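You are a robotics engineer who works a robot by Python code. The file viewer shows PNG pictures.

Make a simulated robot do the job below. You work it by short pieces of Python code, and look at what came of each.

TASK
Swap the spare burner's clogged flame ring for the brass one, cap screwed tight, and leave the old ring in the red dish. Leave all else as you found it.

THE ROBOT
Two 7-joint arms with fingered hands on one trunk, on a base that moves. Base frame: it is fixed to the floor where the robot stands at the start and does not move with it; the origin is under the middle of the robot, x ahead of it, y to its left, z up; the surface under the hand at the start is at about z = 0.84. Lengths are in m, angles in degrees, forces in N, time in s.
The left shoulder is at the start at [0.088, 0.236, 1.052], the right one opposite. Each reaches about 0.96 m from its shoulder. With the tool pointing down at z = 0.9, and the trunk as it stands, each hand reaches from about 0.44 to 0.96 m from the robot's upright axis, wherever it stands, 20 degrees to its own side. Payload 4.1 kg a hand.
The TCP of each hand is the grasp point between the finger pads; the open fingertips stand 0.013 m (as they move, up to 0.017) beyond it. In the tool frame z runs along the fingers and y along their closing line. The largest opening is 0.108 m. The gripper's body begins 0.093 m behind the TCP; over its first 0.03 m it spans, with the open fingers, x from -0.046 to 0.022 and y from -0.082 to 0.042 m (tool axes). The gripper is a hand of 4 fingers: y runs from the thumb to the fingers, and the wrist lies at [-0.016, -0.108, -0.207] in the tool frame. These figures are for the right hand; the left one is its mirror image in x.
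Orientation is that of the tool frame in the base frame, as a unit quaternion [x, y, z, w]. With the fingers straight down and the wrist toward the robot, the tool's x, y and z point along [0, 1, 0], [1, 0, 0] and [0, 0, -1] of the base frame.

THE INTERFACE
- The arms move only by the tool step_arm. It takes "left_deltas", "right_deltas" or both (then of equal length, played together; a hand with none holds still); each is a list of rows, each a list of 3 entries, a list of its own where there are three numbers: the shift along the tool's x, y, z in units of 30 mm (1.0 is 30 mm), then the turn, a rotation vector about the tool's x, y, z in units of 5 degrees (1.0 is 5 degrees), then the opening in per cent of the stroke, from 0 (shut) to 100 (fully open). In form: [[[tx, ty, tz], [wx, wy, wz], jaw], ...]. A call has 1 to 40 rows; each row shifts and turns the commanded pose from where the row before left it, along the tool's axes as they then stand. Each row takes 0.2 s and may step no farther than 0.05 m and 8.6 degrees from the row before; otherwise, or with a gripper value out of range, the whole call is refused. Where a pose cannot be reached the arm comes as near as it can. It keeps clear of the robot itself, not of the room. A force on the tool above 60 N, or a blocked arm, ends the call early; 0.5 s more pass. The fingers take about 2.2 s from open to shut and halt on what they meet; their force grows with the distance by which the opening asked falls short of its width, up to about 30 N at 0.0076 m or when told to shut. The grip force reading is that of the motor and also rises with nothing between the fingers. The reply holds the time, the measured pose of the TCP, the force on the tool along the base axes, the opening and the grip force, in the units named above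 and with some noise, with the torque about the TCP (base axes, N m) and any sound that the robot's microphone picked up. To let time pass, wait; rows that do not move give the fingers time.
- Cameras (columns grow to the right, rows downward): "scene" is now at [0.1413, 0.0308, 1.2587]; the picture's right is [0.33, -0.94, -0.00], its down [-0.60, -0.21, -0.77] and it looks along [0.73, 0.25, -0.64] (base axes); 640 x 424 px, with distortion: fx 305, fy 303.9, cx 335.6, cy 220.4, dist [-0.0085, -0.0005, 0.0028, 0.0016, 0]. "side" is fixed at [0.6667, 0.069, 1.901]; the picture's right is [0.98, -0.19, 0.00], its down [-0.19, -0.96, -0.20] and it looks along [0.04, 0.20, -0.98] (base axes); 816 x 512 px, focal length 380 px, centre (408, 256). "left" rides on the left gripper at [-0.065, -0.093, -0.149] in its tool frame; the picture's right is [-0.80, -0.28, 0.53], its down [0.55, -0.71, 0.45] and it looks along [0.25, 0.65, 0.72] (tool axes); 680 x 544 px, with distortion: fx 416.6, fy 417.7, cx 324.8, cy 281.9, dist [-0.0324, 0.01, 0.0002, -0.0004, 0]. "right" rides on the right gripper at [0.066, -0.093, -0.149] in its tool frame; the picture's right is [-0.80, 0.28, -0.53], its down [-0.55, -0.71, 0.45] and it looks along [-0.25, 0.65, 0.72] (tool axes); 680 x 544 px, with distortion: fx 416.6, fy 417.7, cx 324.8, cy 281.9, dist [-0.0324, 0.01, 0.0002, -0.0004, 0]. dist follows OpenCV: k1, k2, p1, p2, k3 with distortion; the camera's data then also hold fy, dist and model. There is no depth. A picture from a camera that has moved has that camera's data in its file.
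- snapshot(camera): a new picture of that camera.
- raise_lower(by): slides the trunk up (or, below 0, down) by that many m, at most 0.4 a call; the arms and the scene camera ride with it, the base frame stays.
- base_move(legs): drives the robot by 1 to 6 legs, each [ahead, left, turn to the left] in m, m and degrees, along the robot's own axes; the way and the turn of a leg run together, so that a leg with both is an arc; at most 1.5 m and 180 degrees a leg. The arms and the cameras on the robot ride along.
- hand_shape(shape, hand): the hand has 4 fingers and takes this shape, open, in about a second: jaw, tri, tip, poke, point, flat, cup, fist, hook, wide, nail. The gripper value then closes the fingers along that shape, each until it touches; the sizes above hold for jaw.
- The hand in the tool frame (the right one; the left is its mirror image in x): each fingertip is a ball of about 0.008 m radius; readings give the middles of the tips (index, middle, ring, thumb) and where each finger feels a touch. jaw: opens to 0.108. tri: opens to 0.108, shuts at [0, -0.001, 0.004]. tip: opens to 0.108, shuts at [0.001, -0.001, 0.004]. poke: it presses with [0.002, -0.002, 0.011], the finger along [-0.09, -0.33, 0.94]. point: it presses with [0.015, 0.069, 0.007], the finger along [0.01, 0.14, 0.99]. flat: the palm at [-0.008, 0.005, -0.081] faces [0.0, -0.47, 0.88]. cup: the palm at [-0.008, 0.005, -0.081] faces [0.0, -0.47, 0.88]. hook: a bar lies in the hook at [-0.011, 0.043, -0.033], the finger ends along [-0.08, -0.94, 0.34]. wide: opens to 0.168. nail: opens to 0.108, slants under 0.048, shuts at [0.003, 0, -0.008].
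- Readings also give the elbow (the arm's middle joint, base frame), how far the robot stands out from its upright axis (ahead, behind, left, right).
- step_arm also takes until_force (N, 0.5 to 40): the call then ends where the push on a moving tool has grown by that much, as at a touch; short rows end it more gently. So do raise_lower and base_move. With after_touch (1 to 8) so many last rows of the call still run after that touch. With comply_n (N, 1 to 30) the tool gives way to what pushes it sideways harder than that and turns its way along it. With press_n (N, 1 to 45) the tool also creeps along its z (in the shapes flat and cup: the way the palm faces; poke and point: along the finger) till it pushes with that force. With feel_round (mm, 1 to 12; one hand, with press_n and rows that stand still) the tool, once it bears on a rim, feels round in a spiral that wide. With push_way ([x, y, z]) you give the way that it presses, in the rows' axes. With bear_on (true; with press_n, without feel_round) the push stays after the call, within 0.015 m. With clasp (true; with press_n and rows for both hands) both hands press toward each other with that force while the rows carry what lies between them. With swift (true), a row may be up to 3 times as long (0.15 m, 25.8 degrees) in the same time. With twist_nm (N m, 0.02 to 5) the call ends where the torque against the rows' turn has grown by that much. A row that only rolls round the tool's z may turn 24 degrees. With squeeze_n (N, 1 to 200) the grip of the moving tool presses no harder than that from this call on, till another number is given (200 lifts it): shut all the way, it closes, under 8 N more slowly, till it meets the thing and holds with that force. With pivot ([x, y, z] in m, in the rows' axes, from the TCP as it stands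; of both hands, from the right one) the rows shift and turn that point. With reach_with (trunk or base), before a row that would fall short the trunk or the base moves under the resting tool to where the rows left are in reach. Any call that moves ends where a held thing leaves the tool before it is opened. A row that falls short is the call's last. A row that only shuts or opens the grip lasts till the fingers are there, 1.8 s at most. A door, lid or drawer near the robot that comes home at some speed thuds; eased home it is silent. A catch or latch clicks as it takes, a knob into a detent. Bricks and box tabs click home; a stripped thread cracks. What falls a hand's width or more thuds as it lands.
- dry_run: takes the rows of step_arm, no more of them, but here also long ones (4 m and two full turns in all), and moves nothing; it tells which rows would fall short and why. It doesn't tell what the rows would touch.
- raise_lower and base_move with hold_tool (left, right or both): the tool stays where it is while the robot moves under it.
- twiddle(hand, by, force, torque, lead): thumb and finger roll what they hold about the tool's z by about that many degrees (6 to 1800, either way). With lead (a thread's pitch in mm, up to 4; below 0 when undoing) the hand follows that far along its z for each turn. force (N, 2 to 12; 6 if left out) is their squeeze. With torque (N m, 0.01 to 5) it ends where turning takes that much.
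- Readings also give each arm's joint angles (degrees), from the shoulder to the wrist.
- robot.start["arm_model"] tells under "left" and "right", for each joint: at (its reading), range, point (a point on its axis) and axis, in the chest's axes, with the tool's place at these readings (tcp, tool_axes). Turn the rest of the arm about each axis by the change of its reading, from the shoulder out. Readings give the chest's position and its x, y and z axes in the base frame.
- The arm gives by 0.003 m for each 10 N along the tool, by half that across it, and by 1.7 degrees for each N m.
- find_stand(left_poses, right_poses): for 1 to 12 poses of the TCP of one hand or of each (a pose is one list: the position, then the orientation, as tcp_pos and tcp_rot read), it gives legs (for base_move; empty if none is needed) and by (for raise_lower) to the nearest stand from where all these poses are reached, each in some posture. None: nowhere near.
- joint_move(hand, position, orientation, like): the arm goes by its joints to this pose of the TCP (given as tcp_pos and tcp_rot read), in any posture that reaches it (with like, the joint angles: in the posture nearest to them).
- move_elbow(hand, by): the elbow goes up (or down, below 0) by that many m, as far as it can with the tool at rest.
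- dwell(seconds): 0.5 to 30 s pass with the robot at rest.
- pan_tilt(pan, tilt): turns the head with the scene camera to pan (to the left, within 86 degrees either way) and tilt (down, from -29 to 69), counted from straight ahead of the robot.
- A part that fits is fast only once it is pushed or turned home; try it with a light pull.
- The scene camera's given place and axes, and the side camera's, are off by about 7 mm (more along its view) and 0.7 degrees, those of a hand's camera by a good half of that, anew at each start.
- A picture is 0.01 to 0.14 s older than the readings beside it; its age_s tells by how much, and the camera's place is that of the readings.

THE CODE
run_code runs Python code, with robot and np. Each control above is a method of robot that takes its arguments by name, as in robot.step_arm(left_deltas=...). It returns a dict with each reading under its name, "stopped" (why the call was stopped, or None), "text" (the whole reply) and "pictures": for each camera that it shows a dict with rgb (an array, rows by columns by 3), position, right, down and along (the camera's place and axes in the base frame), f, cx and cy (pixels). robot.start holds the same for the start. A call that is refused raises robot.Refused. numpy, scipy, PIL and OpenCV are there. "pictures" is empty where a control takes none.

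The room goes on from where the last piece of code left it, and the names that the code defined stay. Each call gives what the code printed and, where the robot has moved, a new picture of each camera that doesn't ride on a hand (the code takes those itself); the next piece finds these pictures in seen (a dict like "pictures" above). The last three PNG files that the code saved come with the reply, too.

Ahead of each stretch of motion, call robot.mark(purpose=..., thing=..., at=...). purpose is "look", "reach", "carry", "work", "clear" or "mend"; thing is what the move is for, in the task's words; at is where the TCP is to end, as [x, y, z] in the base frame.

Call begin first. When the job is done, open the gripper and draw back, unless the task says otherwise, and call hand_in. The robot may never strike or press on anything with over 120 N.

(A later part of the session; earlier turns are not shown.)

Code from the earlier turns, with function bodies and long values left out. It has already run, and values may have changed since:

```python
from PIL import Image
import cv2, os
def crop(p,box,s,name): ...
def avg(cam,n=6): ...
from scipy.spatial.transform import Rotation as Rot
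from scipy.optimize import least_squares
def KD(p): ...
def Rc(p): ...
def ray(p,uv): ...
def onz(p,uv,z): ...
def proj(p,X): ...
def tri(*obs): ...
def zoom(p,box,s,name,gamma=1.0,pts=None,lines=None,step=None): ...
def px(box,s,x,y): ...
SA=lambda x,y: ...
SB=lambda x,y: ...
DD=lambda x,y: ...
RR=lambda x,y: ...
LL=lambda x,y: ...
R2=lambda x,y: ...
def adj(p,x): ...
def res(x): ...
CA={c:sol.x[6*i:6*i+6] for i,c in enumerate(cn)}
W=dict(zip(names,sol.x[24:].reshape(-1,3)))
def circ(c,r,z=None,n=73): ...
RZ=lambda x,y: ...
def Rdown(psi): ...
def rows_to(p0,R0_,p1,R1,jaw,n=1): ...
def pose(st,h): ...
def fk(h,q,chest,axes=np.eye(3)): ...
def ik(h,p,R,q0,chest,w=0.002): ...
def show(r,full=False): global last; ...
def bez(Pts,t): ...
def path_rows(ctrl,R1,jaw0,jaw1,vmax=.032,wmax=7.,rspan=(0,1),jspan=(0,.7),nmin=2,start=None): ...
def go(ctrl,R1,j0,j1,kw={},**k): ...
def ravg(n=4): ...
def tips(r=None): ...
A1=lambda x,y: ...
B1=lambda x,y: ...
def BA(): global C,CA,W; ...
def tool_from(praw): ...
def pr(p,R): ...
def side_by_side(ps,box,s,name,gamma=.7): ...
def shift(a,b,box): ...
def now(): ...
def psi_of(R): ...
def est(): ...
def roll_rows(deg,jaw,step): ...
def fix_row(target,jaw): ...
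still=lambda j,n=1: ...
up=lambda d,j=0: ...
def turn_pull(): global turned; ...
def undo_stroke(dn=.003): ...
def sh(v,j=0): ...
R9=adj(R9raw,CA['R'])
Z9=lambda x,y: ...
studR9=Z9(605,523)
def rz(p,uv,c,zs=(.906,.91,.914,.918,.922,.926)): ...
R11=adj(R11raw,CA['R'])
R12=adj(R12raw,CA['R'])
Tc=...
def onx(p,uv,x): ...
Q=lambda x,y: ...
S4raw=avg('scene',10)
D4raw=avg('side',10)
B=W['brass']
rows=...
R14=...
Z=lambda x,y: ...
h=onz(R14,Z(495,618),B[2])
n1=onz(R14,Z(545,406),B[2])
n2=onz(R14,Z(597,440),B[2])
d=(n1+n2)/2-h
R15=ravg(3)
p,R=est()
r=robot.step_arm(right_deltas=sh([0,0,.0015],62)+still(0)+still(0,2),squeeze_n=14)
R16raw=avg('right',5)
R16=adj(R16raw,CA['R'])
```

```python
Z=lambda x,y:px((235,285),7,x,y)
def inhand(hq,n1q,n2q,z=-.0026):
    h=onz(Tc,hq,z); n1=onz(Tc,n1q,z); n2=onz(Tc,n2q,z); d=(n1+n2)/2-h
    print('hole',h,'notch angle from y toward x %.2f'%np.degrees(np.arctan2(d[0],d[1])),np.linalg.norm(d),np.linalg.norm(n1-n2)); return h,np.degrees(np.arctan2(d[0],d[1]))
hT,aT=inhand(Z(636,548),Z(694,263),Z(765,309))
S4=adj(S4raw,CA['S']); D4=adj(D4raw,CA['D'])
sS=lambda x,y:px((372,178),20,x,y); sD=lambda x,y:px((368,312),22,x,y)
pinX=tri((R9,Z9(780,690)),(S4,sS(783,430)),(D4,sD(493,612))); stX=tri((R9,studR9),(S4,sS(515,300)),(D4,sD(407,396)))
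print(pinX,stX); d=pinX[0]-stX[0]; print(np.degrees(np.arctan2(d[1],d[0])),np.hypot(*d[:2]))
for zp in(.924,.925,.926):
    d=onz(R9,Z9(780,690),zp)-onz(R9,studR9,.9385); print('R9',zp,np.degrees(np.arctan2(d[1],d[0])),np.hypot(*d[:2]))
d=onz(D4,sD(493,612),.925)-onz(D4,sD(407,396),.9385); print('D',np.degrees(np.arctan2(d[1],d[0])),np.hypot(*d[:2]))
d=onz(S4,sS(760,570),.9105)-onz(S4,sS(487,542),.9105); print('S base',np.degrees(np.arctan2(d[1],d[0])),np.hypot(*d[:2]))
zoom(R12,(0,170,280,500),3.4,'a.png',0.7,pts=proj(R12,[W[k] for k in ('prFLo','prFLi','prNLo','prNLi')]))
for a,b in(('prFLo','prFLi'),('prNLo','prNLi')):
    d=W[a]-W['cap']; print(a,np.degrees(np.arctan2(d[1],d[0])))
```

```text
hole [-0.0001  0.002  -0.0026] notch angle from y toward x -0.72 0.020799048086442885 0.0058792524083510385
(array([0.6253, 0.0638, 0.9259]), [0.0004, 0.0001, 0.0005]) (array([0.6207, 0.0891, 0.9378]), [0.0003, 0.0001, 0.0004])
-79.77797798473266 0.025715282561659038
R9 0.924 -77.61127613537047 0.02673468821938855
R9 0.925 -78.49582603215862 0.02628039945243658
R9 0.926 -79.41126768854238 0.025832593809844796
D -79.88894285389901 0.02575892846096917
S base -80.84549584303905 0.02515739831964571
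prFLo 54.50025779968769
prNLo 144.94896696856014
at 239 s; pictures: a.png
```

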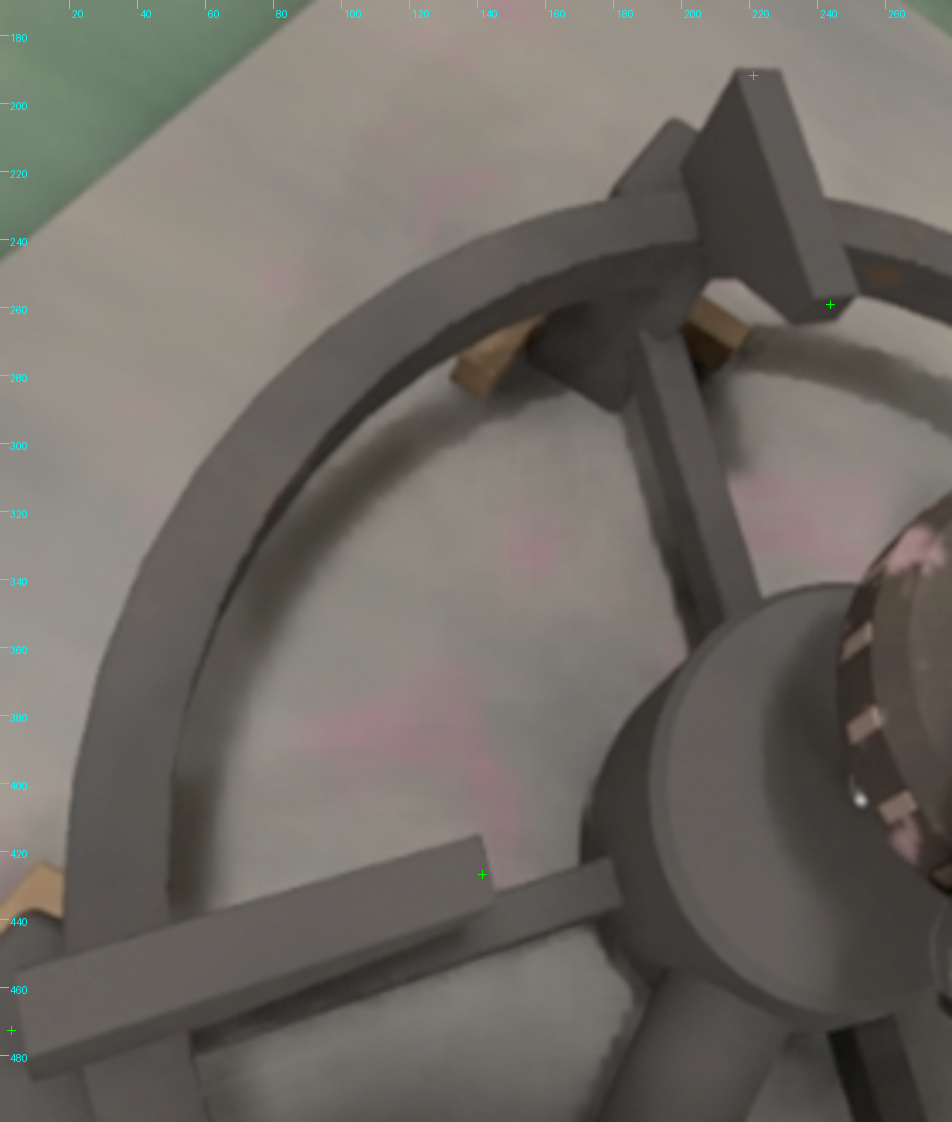

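```python
stud=np.array([.6207,.0891,.938]); psiP=-79.4
tgt=stud[:2]-Rdown(psiP).apply([hT[0],hT[1],0])[:2]; print(tgt)
robot.mark(purpose='carry',thing='brass flame ring',at=[float(tgt[0]),float(tgt[1]),.9235])
p,R=est()
rows=path_rows([[p[0],p[1],.97],[p[0],p[1]-.01,1.06],[tgt[0],tgt[1],1.03],[tgt[0],tgt[1],1.01],[tgt[0],tgt[1],.963]],Rdown(psiP),0,0,start=(p,R),vmax=.028,wmax=8,rspan=(.1,.9))
print(np.c_[path_rows.tr,np.hypot(*(path_rows.tr-stud)[:,:2].T)]); d=robot.dry_run(right_deltas=rows); print(d['text'])
```

```text
[0.6204 0.0911]
[[ 0.552  -0.1244  0.8676  0.2242]
 [ 0.552  -0.1244  0.8732  0.2242]
 [ 0.552  -0.1244  0.8823  0.2242]
 [ 0.5521 -0.1242  0.8952  0.2241]
 [ 0.5525 -0.1235  0.9117  0.2233]
 [ 0.5534 -0.1212  0.9316  0.2208]
 [ 0.5552 -0.1161  0.952   0.2153]
 [ 0.5582 -0.1073  0.9709  0.206 ]
 [ 0.5624 -0.0946  0.9871  0.1927]
 [ 0.5676 -0.0786  1.      0.176 ]
 [ 0.5733 -0.0606  1.0093  0.1571]
 [ 0.5794 -0.0415  1.0156  0.1369]
 [ 0.5856 -0.0217  1.0194  0.1162]
 [ 0.5919 -0.0016  1.0209  0.0951]
 [ 0.5981  0.0186  1.0204  0.074 ]
 [ 0.6043  0.0386  1.0176  0.0531]
 [ 0.6103  0.058   1.0122  0.0328]
 [ 0.6155  0.0752  1.0033  0.0148]
 [ 0.6189  0.0861  0.9915  0.0035]
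 [ 0.6201  0.0902  0.9795  0.0013]
 [ 0.6204  0.091   0.9703  0.002 ]
 [ 0.6204  0.0911  0.9648  0.002 ]
 [ 0.6204  0.0911  0.963   0.002 ]]
every row is in reach
right fingertips at the last pose, as now bent (base frame): [[0.636, 0.06, 0.959], [0.617, 0.056, 0.959], [0.592, 0.091, 1.033], [0.611, 0.122, 0.96]]
at 239 s; pictures: scene, side
```

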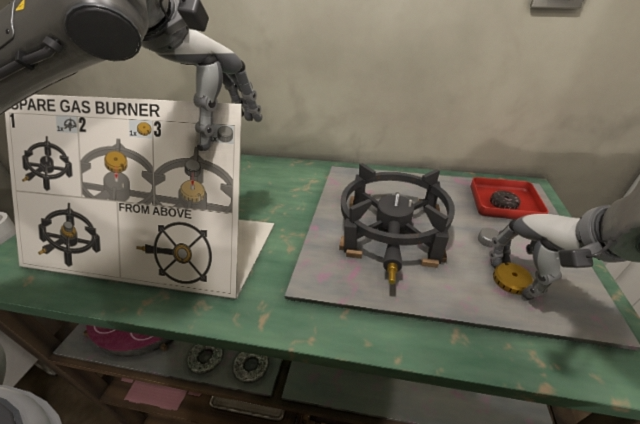

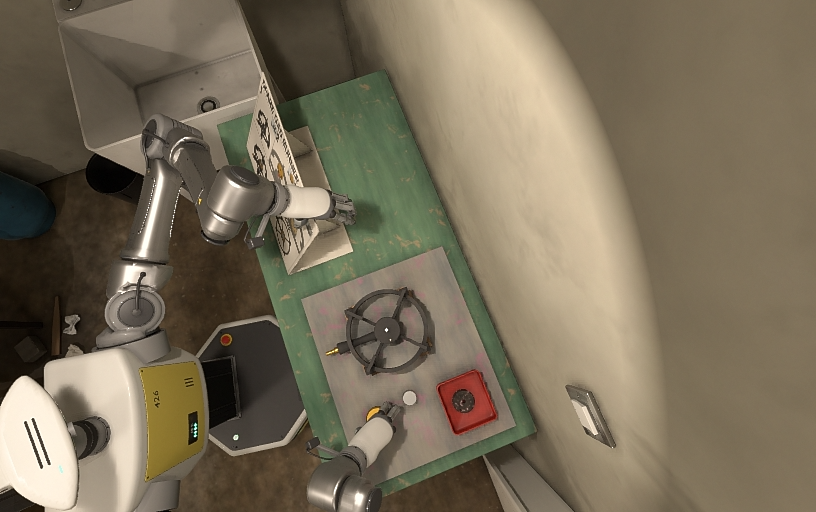

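```python
r=robot.step_arm(right_deltas=rows); show(r); pr(*now()); print(r['right_joint angles'])
R17raw=avg('right',5); R17=adj(R17raw,CA['R'])
zoom(R17,(0,130,420,544),2.6,'a.png',0.7,lines=[proj(R17,circ(stud,.034,.9105))])
zoom(R17,(235,285,385,455),7,'b.png',0.7)
S5=adj(avg('scene',8),CA['S']); zoom(S5,(365,160,430,225),16,'c.png',0.7)
```

```text
t 244.4 stop None p [0.619  0.0919 0.9626] psi -79.1 z [ 0.001 -0.006 -1.   ] F [0.5, 0.0, -2.0] T [0.0, 0.01, -0.02] w 0.05 g 13.9
    {'right_touch': [[0.0083, 0.029, 0.0039], [-0.0068, 0.0291, 0.0038], None, [-0.0023, -0.0273, 0.0027]], "right joints allow a turn about the tool's z of": [20.0, -130.0]}
[0.6185 0.0912 0.9617] psi -79.07 [-0.003  -0.0071 -1.    ]
[121.4, 8.3, -107.5, 47.6, -70.3, 106.8, -49.9]
at 244 s; pictures: scene, side, a.png, b.png, c.png
```

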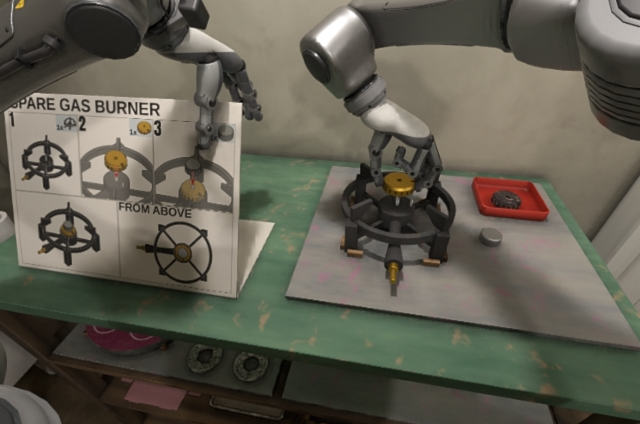

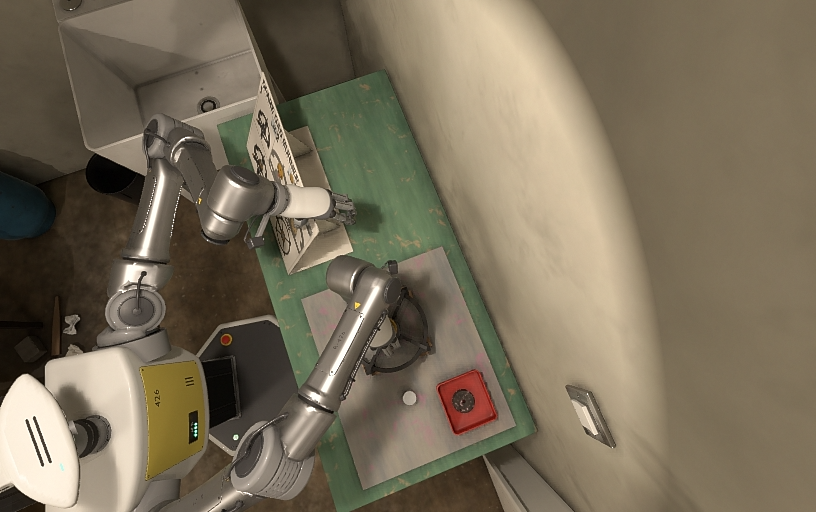

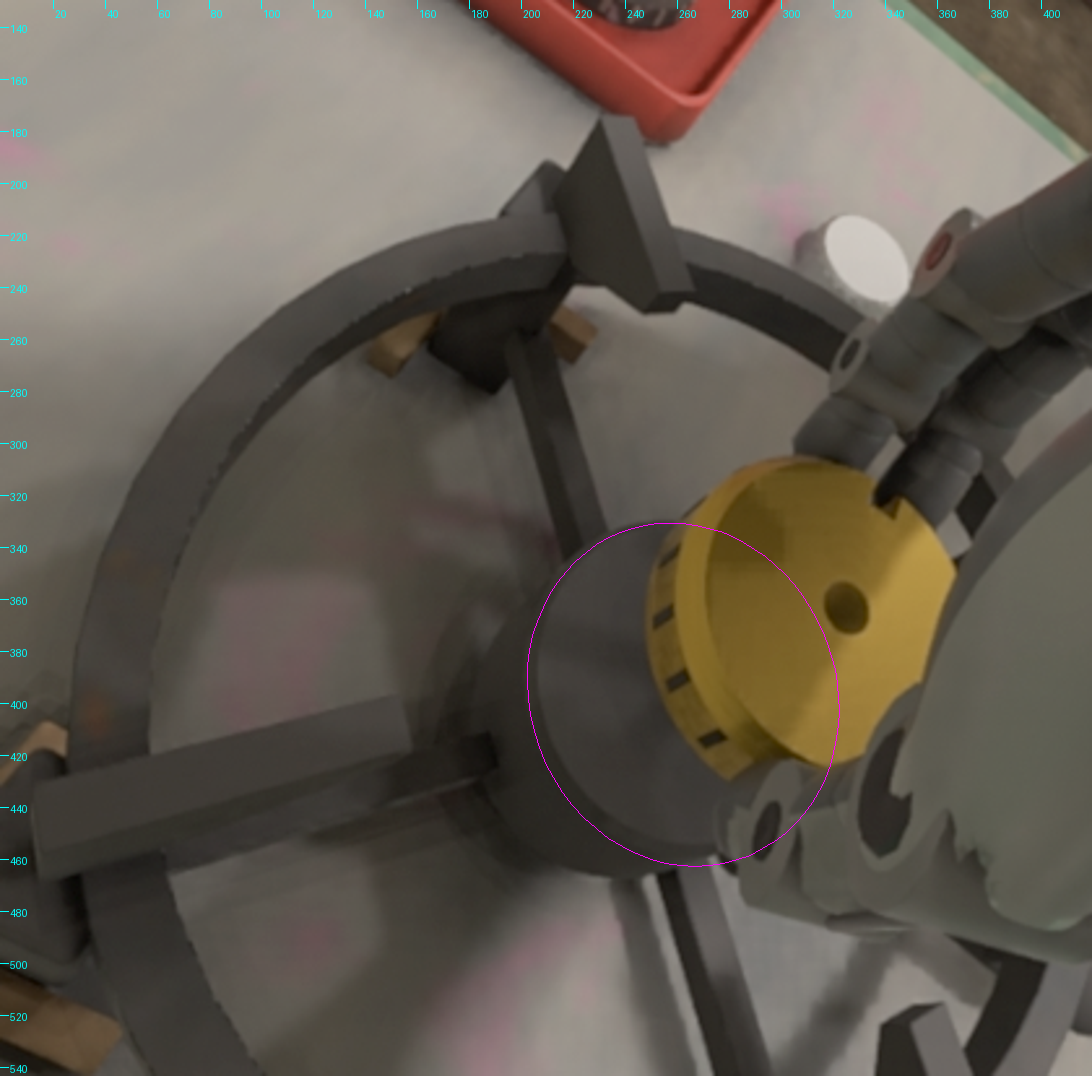

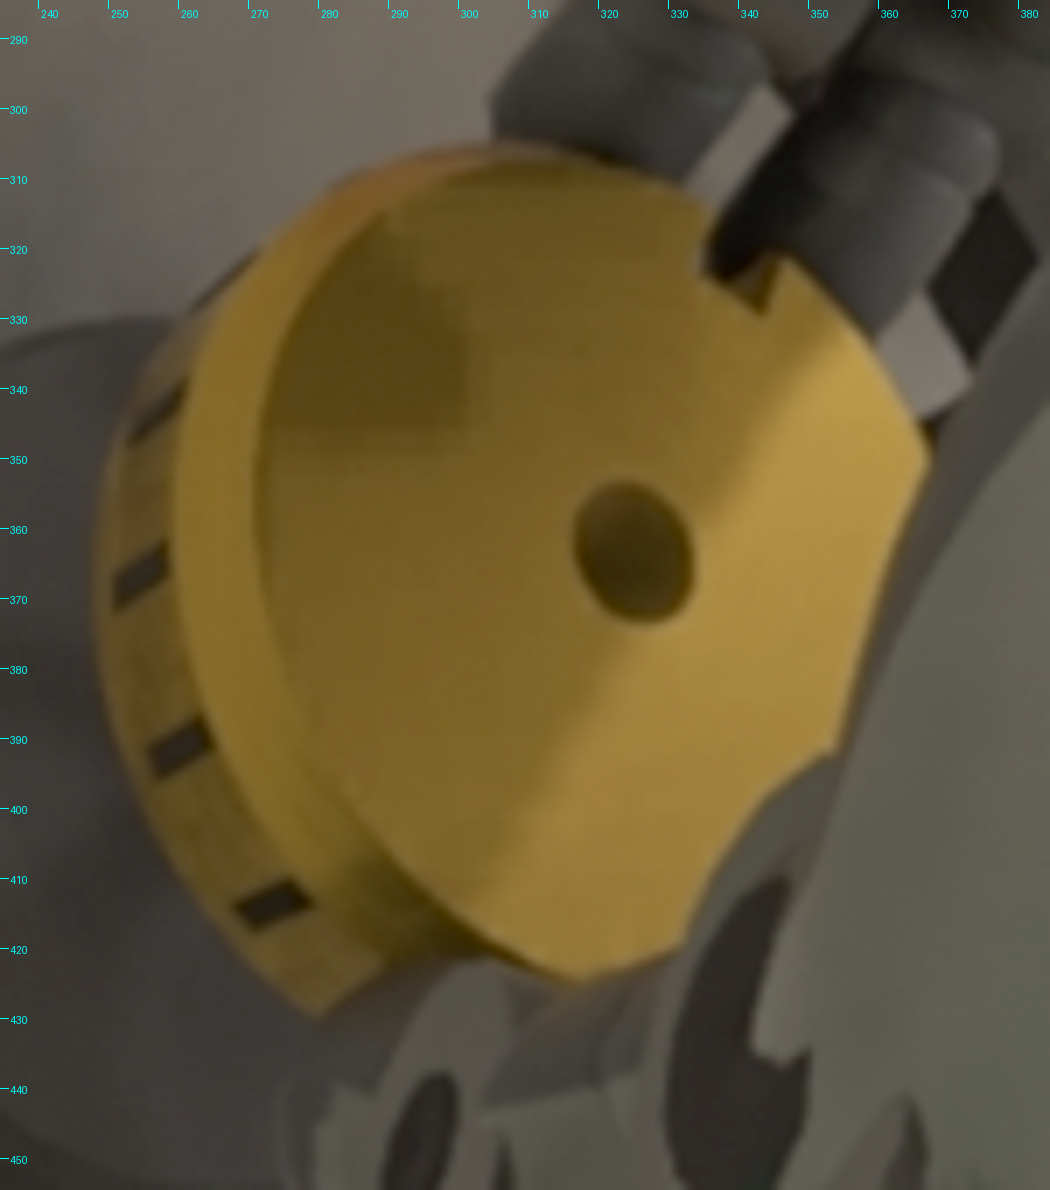

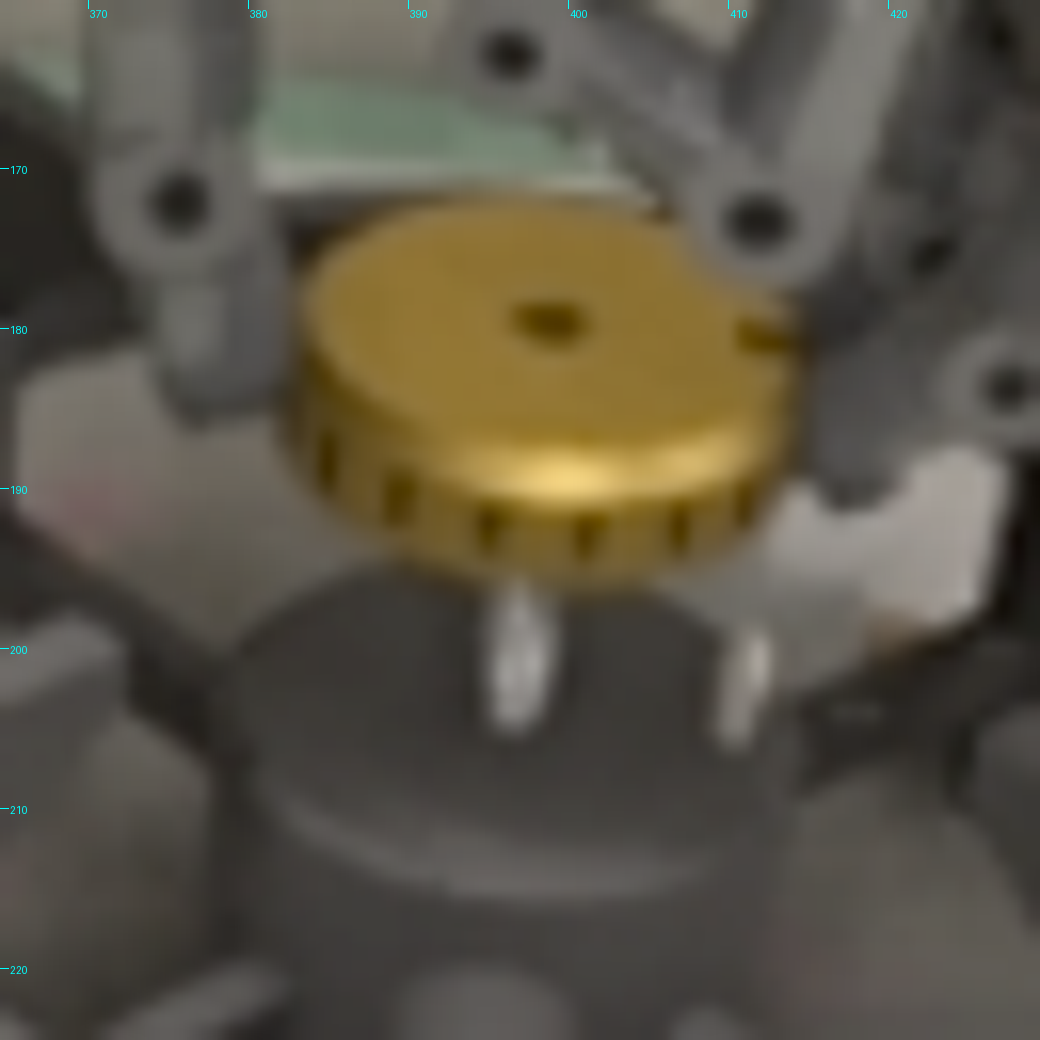

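```python
def multi(p,boxes,s,name,g=.55):
    ims=[]
    for b in boxes:
        zoom(p,b,s,'t.png',g); ims.append(np.array(Image.open('t.png')))
    os.remove('t.png'); Image.fromarray(np.vstack([np.hstack(ims[:2]),np.hstack(ims[2:])])).save(name)
bx17=[(210,150,270,210),(225,215,285,275),(125,385,185,445),(0,415,60,475)]
multi(R17,bx17,9,'a.png')
bx12=[(195,165,255,225),(215,230,275,290),(115,400,175,460),(0,440,60,500)]
multi(R12,bx12,9,'b.png')
zoom(R11,(0,120,330,480),3,'c.png',.6)
```

```text
at 244 s; pictures: a.png, b.png, c.png
```

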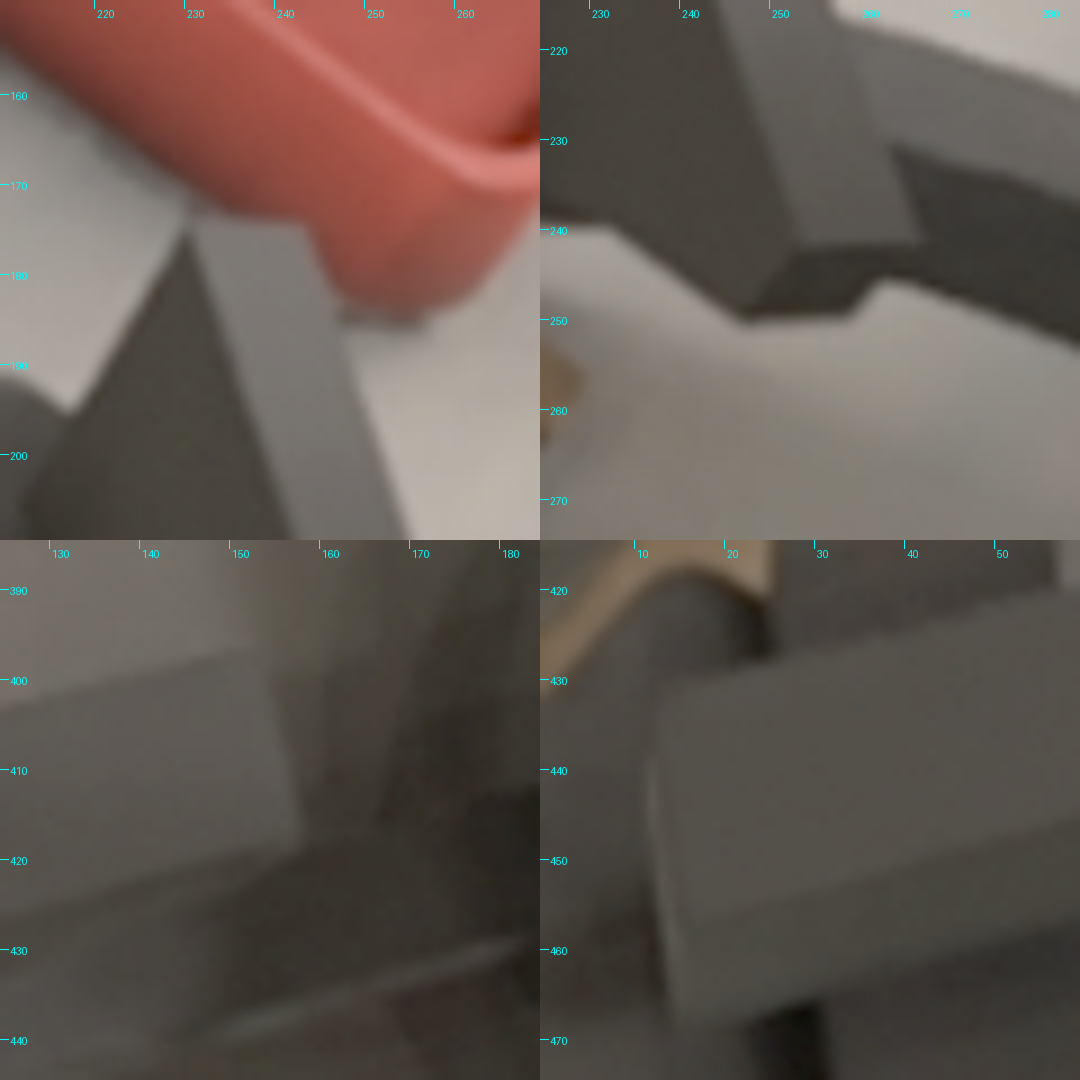

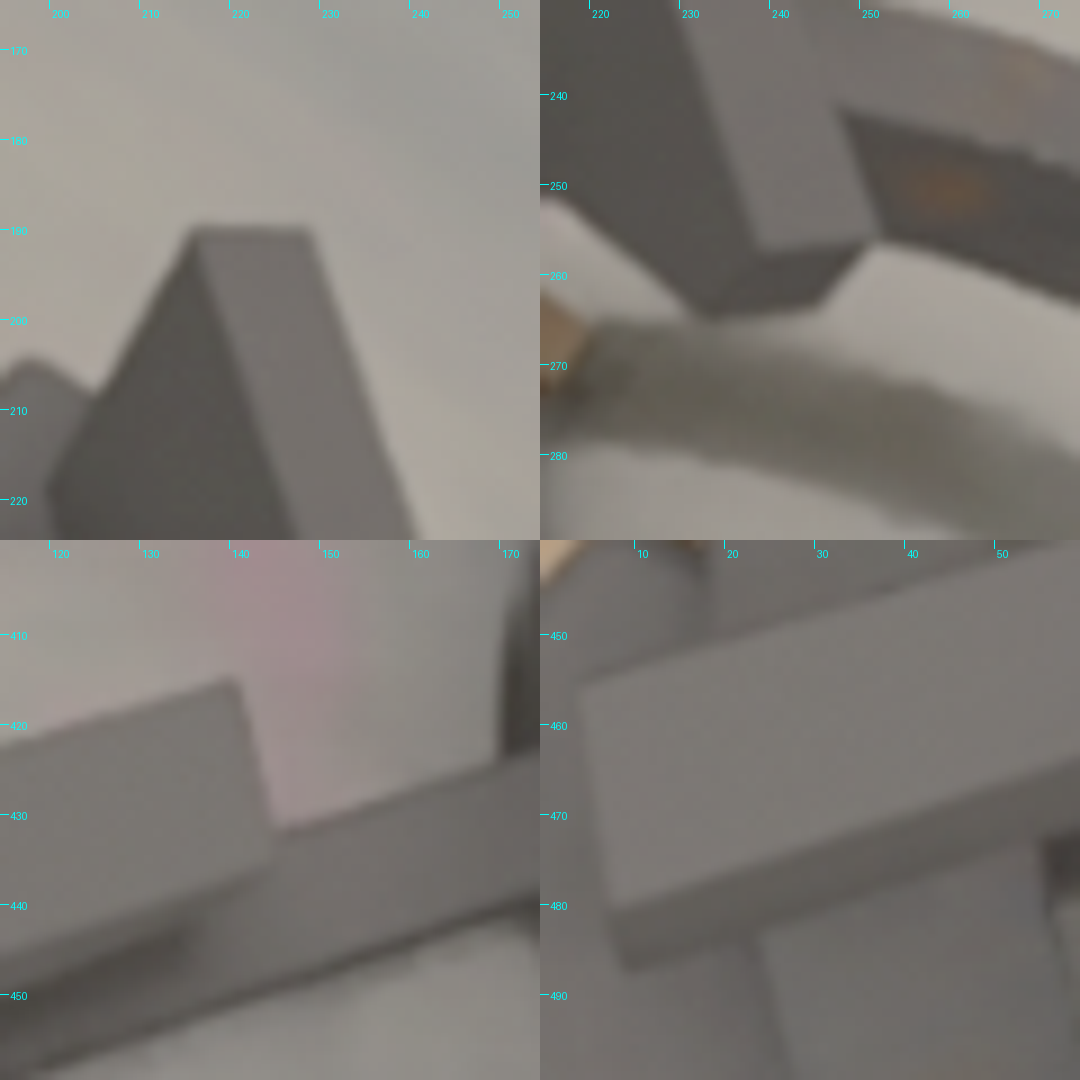

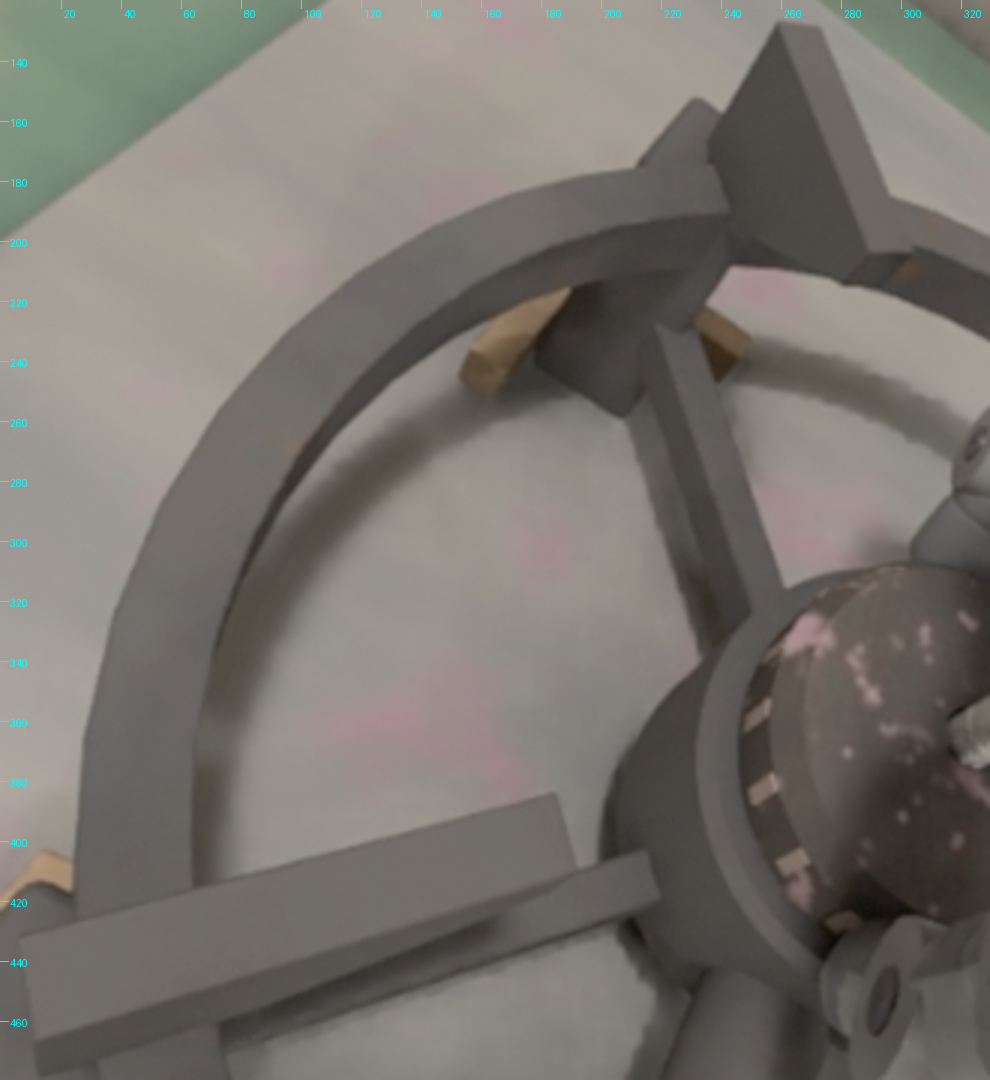

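```python
def mp(bx,x,y):
    i=(x>=540)+2*(y>=540); return px(bx[i],9,x%540,y%540)
# order: prong A (ahead-left in the hand's view) outer L, outer R, inner L, inner R; prong B inner up, inner down, outer up, outer down
o17=[mp(bx17,*q) for q in[(190,220),(306,224),(803,246),(925,242),(261,646),(305,848),(650,688),(672,925)]]
o12=[mp(bx12,*q) for q in[(193,226),(311,229),(761,252),(881,239),(238,676),(281,866),(579,684),(610,909)]]
o11=[px((0,120),3,*q) for q in[(778,22),(820,26),(868,254),(914,249),(556,792),(576,872),(20,936),(36,1041)]]
def prongpts(c,yaw,g):
    ri,ro,t=g; out=[]
    for ang,lst in((45,[(ro,1),(ro,-1),(ri,1),(ri,-1)]),(135,[(ri,-1),(ri,1),(ro,-1),(ro,1)])):
        a=np.radians(yaw+ang); u=np.array([np.cos(a),np.sin(a),0]); v=np.array([-u[1],u[0],0])
        out+=[c+u*r_+v*s_*t/2 for r_,s_ in lst]
    return np.array(out)
views=[(R11,o11,9.8),(R12,o12,9.8),(R17,o17,-80.2)]
def f(x):
    r=[]
    for i,(p,o,y0) in enumerate(views):
        r+=list((proj(p,prongpts(x[3+4*i:6+4*i],y0+x[6+4*i],x[:3]))-o).ravel())
    r+=[(x[5+4*i]-.9497)/.001 for i in range(3)]
    return r
s=least_squares(f,np.r_[.066,.108,.008,np.tile([.6207,.089,.9497,0],3)],x_scale=.001); G=s.x[:3]
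print(G,np.round(s.fun,1))
for i,(p,o,y0) in enumerate(views):
    c=s.x[3+4*i:6+4*i]; print(c,y0+s.x[6+4*i])
def ring_in_base(p,hq,zt):
    # hole centre (top face) in the base frame, by this picture's own camera pose
    hT_=onz(Tc,hq,zt); Rw=Rot.from_matrix(Rc(p)@Rc(Tc).T); return p['position']+Rw.apply(hT_-Tc['position']),Rw
print('old hole',ring_in_base(R11,px((170,250),4,615,464),-.0035)[0], 'stud top seen',onz(R11,px((210,250),4,506,438),s.x[5]-.0117))
hb,Rw=ring_in_base(R17,Z(634,552),-.0026); print('brass hole top',hb,'bottom',hb+Rw.apply([0,0,.0155]),psi_of(Rw))
inhand(Z(634,552),Z(695,272),Z(763,317))
```

```text
[0.0657 0.107  0.0077] [-0.4 -0.4  0.1  0.4  0.5 -1.  -0.1  0.8 -0.2  0.1  0.7  0.  -0.2 -0.1 -0.2 -0.  -0.2  0.3 -0.1  0.3 -0.1 -0.3 -0.   0.1 -0.1  0.3  0.2 -0.1 -0.1 -0.4  0.2
  0.1  0.2 -0.1  0.4  0.5  0.  -0.1 -0.1 -0.  -0.4 -0.1 -0.3 -1.2 -0.3  0.4  0.6  0.6 -1.1  0.6  0.1]
[0.6215 0.0883 0.9486] 9.908479657692654
[0.6217 0.0888 0.9503] 9.829532455564722
[0.6218 0.0884 0.9498] -80.31185451549298
old hole [0.6217 0.0886 0.9254] stud top seen [0.6201 0.0891 0.9369]
brass hole top [0.6188 0.0895 0.9643] bottom [0.6188 0.0894 0.9488] -79.06949744955149
hole [-0.      0.0017 -0.0026] notch angle from y toward x -1.29 0.02051165188603296 0.005642800084658046
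at 244 s; pictures: none, as the robot has not moved
```

```python
gray=lambda p:cv2.cvtColor((255*(p['rgb']/255.)**.6).astype(np.uint8),cv2.COLOR_RGB2GRAY)
def track_axis(pnew,pref,oref,cref,yaw,use=range(8),dbg=None):
    X=prongpts(cref,yaw,G); guess=np.array(oref)+proj(pnew,X)-proj(pref,X)
    A=gray(pref).astype(np.float32); Bm=gray(pnew).astype(np.float32); out=[];ok=[]
    for k in range(8):
        u,v=oref[k]; w=9
        T=cv2.getRectSubPix(A,(2*w+1,2*w+1),(float(u),float(v)))
        M=np.array([[1,0,guess[k][0]-w],[0,1,guess[k][1]-w]],np.float32)
        try:
            cc,M=cv2.findTransformECC(T,Bm,M,cv2.MOTION_TRANSLATION,(3,100,1e-5),None,1); q=M[:,2]+w
        except cv2.error: cc=0;q=guess[k]
        out.append(q); ok.append(cc>.85 and k in use and np.linalg.norm(q-guess[k])<6 and q[0]>9)
    out=np.array(out,float); ok=np.array(ok)
    s=least_squares(lambda x:np.r_[(proj(pnew,prongpts(x[:3],yaw+x[3],G))-out)[ok].ravel(),(x[2]-.9497)/.002,x[3]/.5],np.r_[cref,0],x_scale=.001,loss='soft_l1',f_scale=.5)
    print('ok',ok.astype(int),'res',np.round(s.fun,1))
    return s.x[:3],yaw+s.x[3],out
c17=s.x[11:14].copy()
p,R=est()
r=robot.step_arm(right_deltas=sh([.0014,-.00035,-.004])*2,until_force=3); show(r); pr(*now())
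R18=ravg(5); c,yw,o18=track_axis(R18,R17,o17,c17,-80.3)
hb,Rw=ring_in_base(R18,Z(634,552),-.0026); bot=hb+Rw.apply([0,0,.0155]); print('axis',c,yw,'hole bottom',bot,'err',(c-bot)[:2],psi_of(Rw))
zoom(R18,(0,130,420,544),2.6,'a.png',0.6,pts=o18)
```

```text
t 245.3 stop None p [0.6239 0.0903 0.9557] psi -79.1 z [ 0.001 -0.006 -1.   ] F [0.0, 0.2, -2.0] T [0.01, -0.01, -0.01] w 0.0502 g 14.2
    {'right_touch': [[0.0085, 0.0294, 0.0038], [-0.0072, 0.0283, 0.0044], None, [-0.0011, -0.0274, 0.0037]], "right joints allow a turn about the tool's z of": [20.0, -130.0]}
[0.6226 0.0902 0.9555] psi -79.03 [-0.003  -0.0075 -1.    ]
ok [1 1 1 1 1 1 1 1] res [ 0.7 -0.7  0.4  1.  -0.4  0.   0.  -0.2 -0.4 -0.5 -0.6 -1.6  0.   0.4  0.5  0.9  0.  -0.2]
axis [0.6224 0.0888 0.9497] -80.42202654570586 hole bottom [0.6228 0.0884 0.9426] err [-0.0004  0.0004] -79.0267975946844
at 245 s; pictures: scene, side, a.png
```

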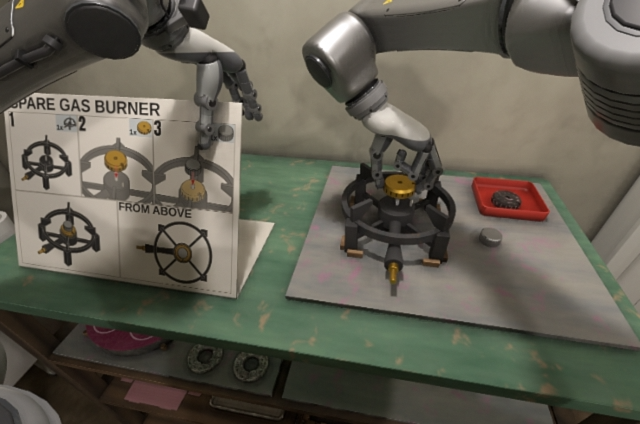

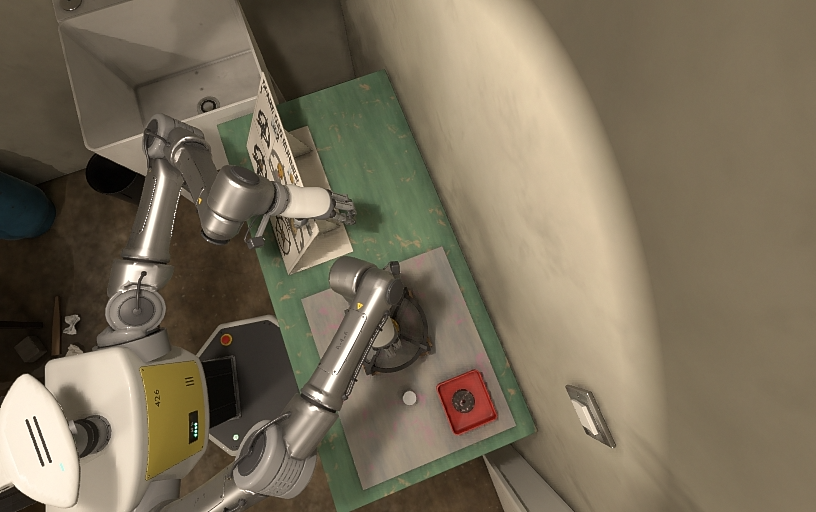

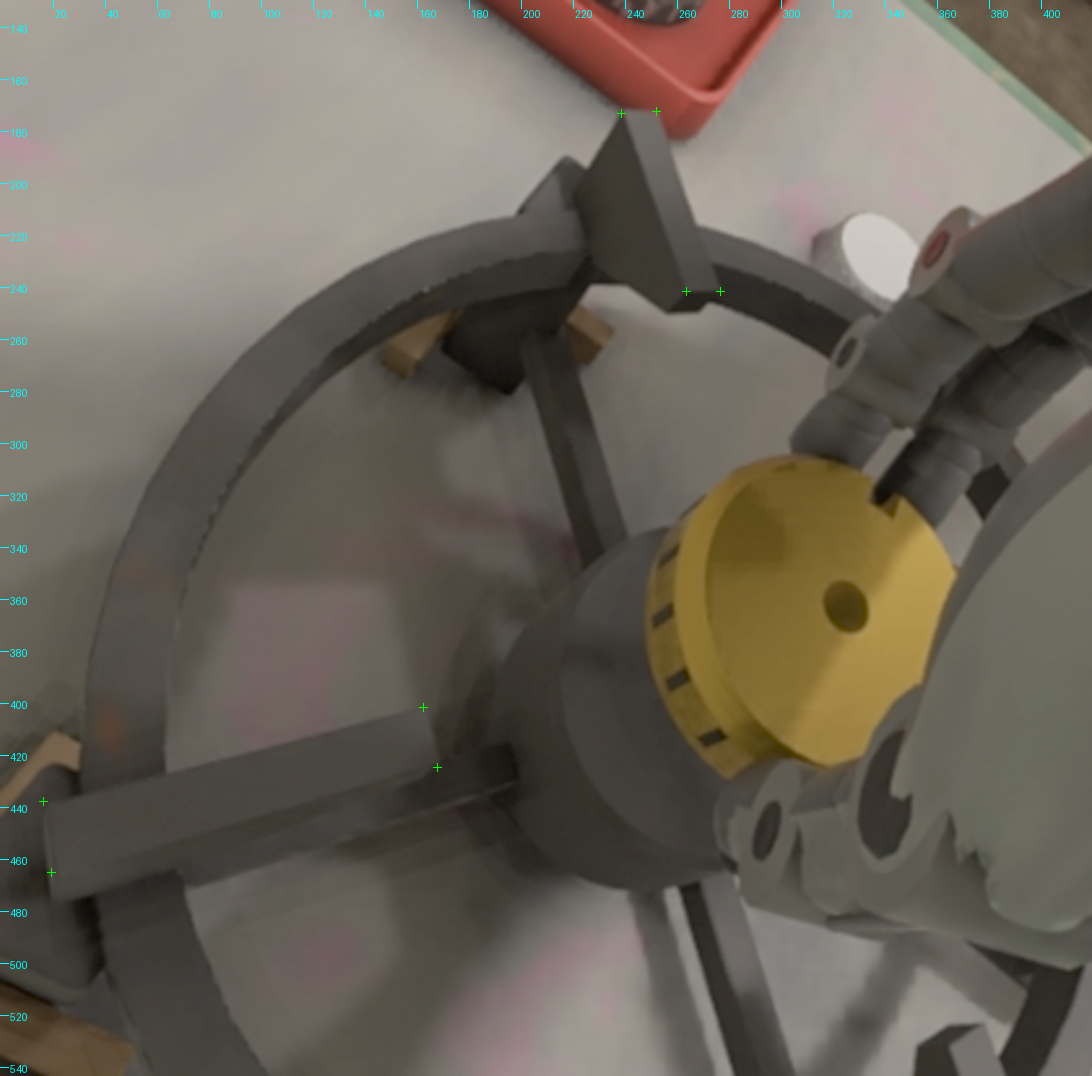

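```python
p,R=est()
r=robot.step_arm(right_deltas=sh([-.0003,.0004,-.002])+sh([0,0,-.0015])*4+sh([0,0,-.002])*14,until_force=3.5); show(r); pr(*now())
R19=ravg(5); c,yw,o19=track_axis(R19,R17,o17,c17,-80.3)
hb,Rw=ring_in_base(R19,Z(634,552),-.0026); bot=hb+Rw.apply([0,0,.0155]); print('axis',c,yw,'hole bottom',bot,'err',(c-bot)[:2],psi_of(Rw))
zoom(R19,(205,285,385,475),6,'a.png',0.7)
S5=adj(avg('scene',8),CA['S']); zoom(S5,(365,160,430,225),16,'c.png',0.7)
```

```text
t 249.6 stop stopped in row 19 (right hand): the force on the tool changed by as much as was asked; the commanded pose now lies on the row's line, as far along as the tool got p [0.6222 0.0888 0.9243] psi -79.1 z [ 0.001 -0.006 -1.   ] F [1.0, 0.2, -0.6] T [0.04, 0.0, -0.01] w 0.0502 g 14.1
    {'right_touch': [[0.0083, 0.0278, 0.0042], [-0.0077, 0.0286, 0.0046], None, [-0.0023, -0.0265, 0.0037]], "right joints allow a turn about the tool's z of": [30.0, -130.0], 'stopped in row 19 (right hand)': "the force on the tool changed by as much as was asked; the commanded pose now lies on the row's line, as far along as the tool got"}
[0.6215 0.0905 0.9226] psi -78.90 [-0.0028 -0.0073 -1.    ]
ok [0 0 0 0 0 1 1 0] res [ 0.2  0.  -0.1 -0.  -0.6  0. ]
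axis [0.6221 0.0892 0.9485] -80.27500457014888 hole bottom [0.6217 0.0887 0.9097] err [0.0003 0.0005] -78.89846298922346
at 250 s; pictures: scene, side, a.png, c.png
```

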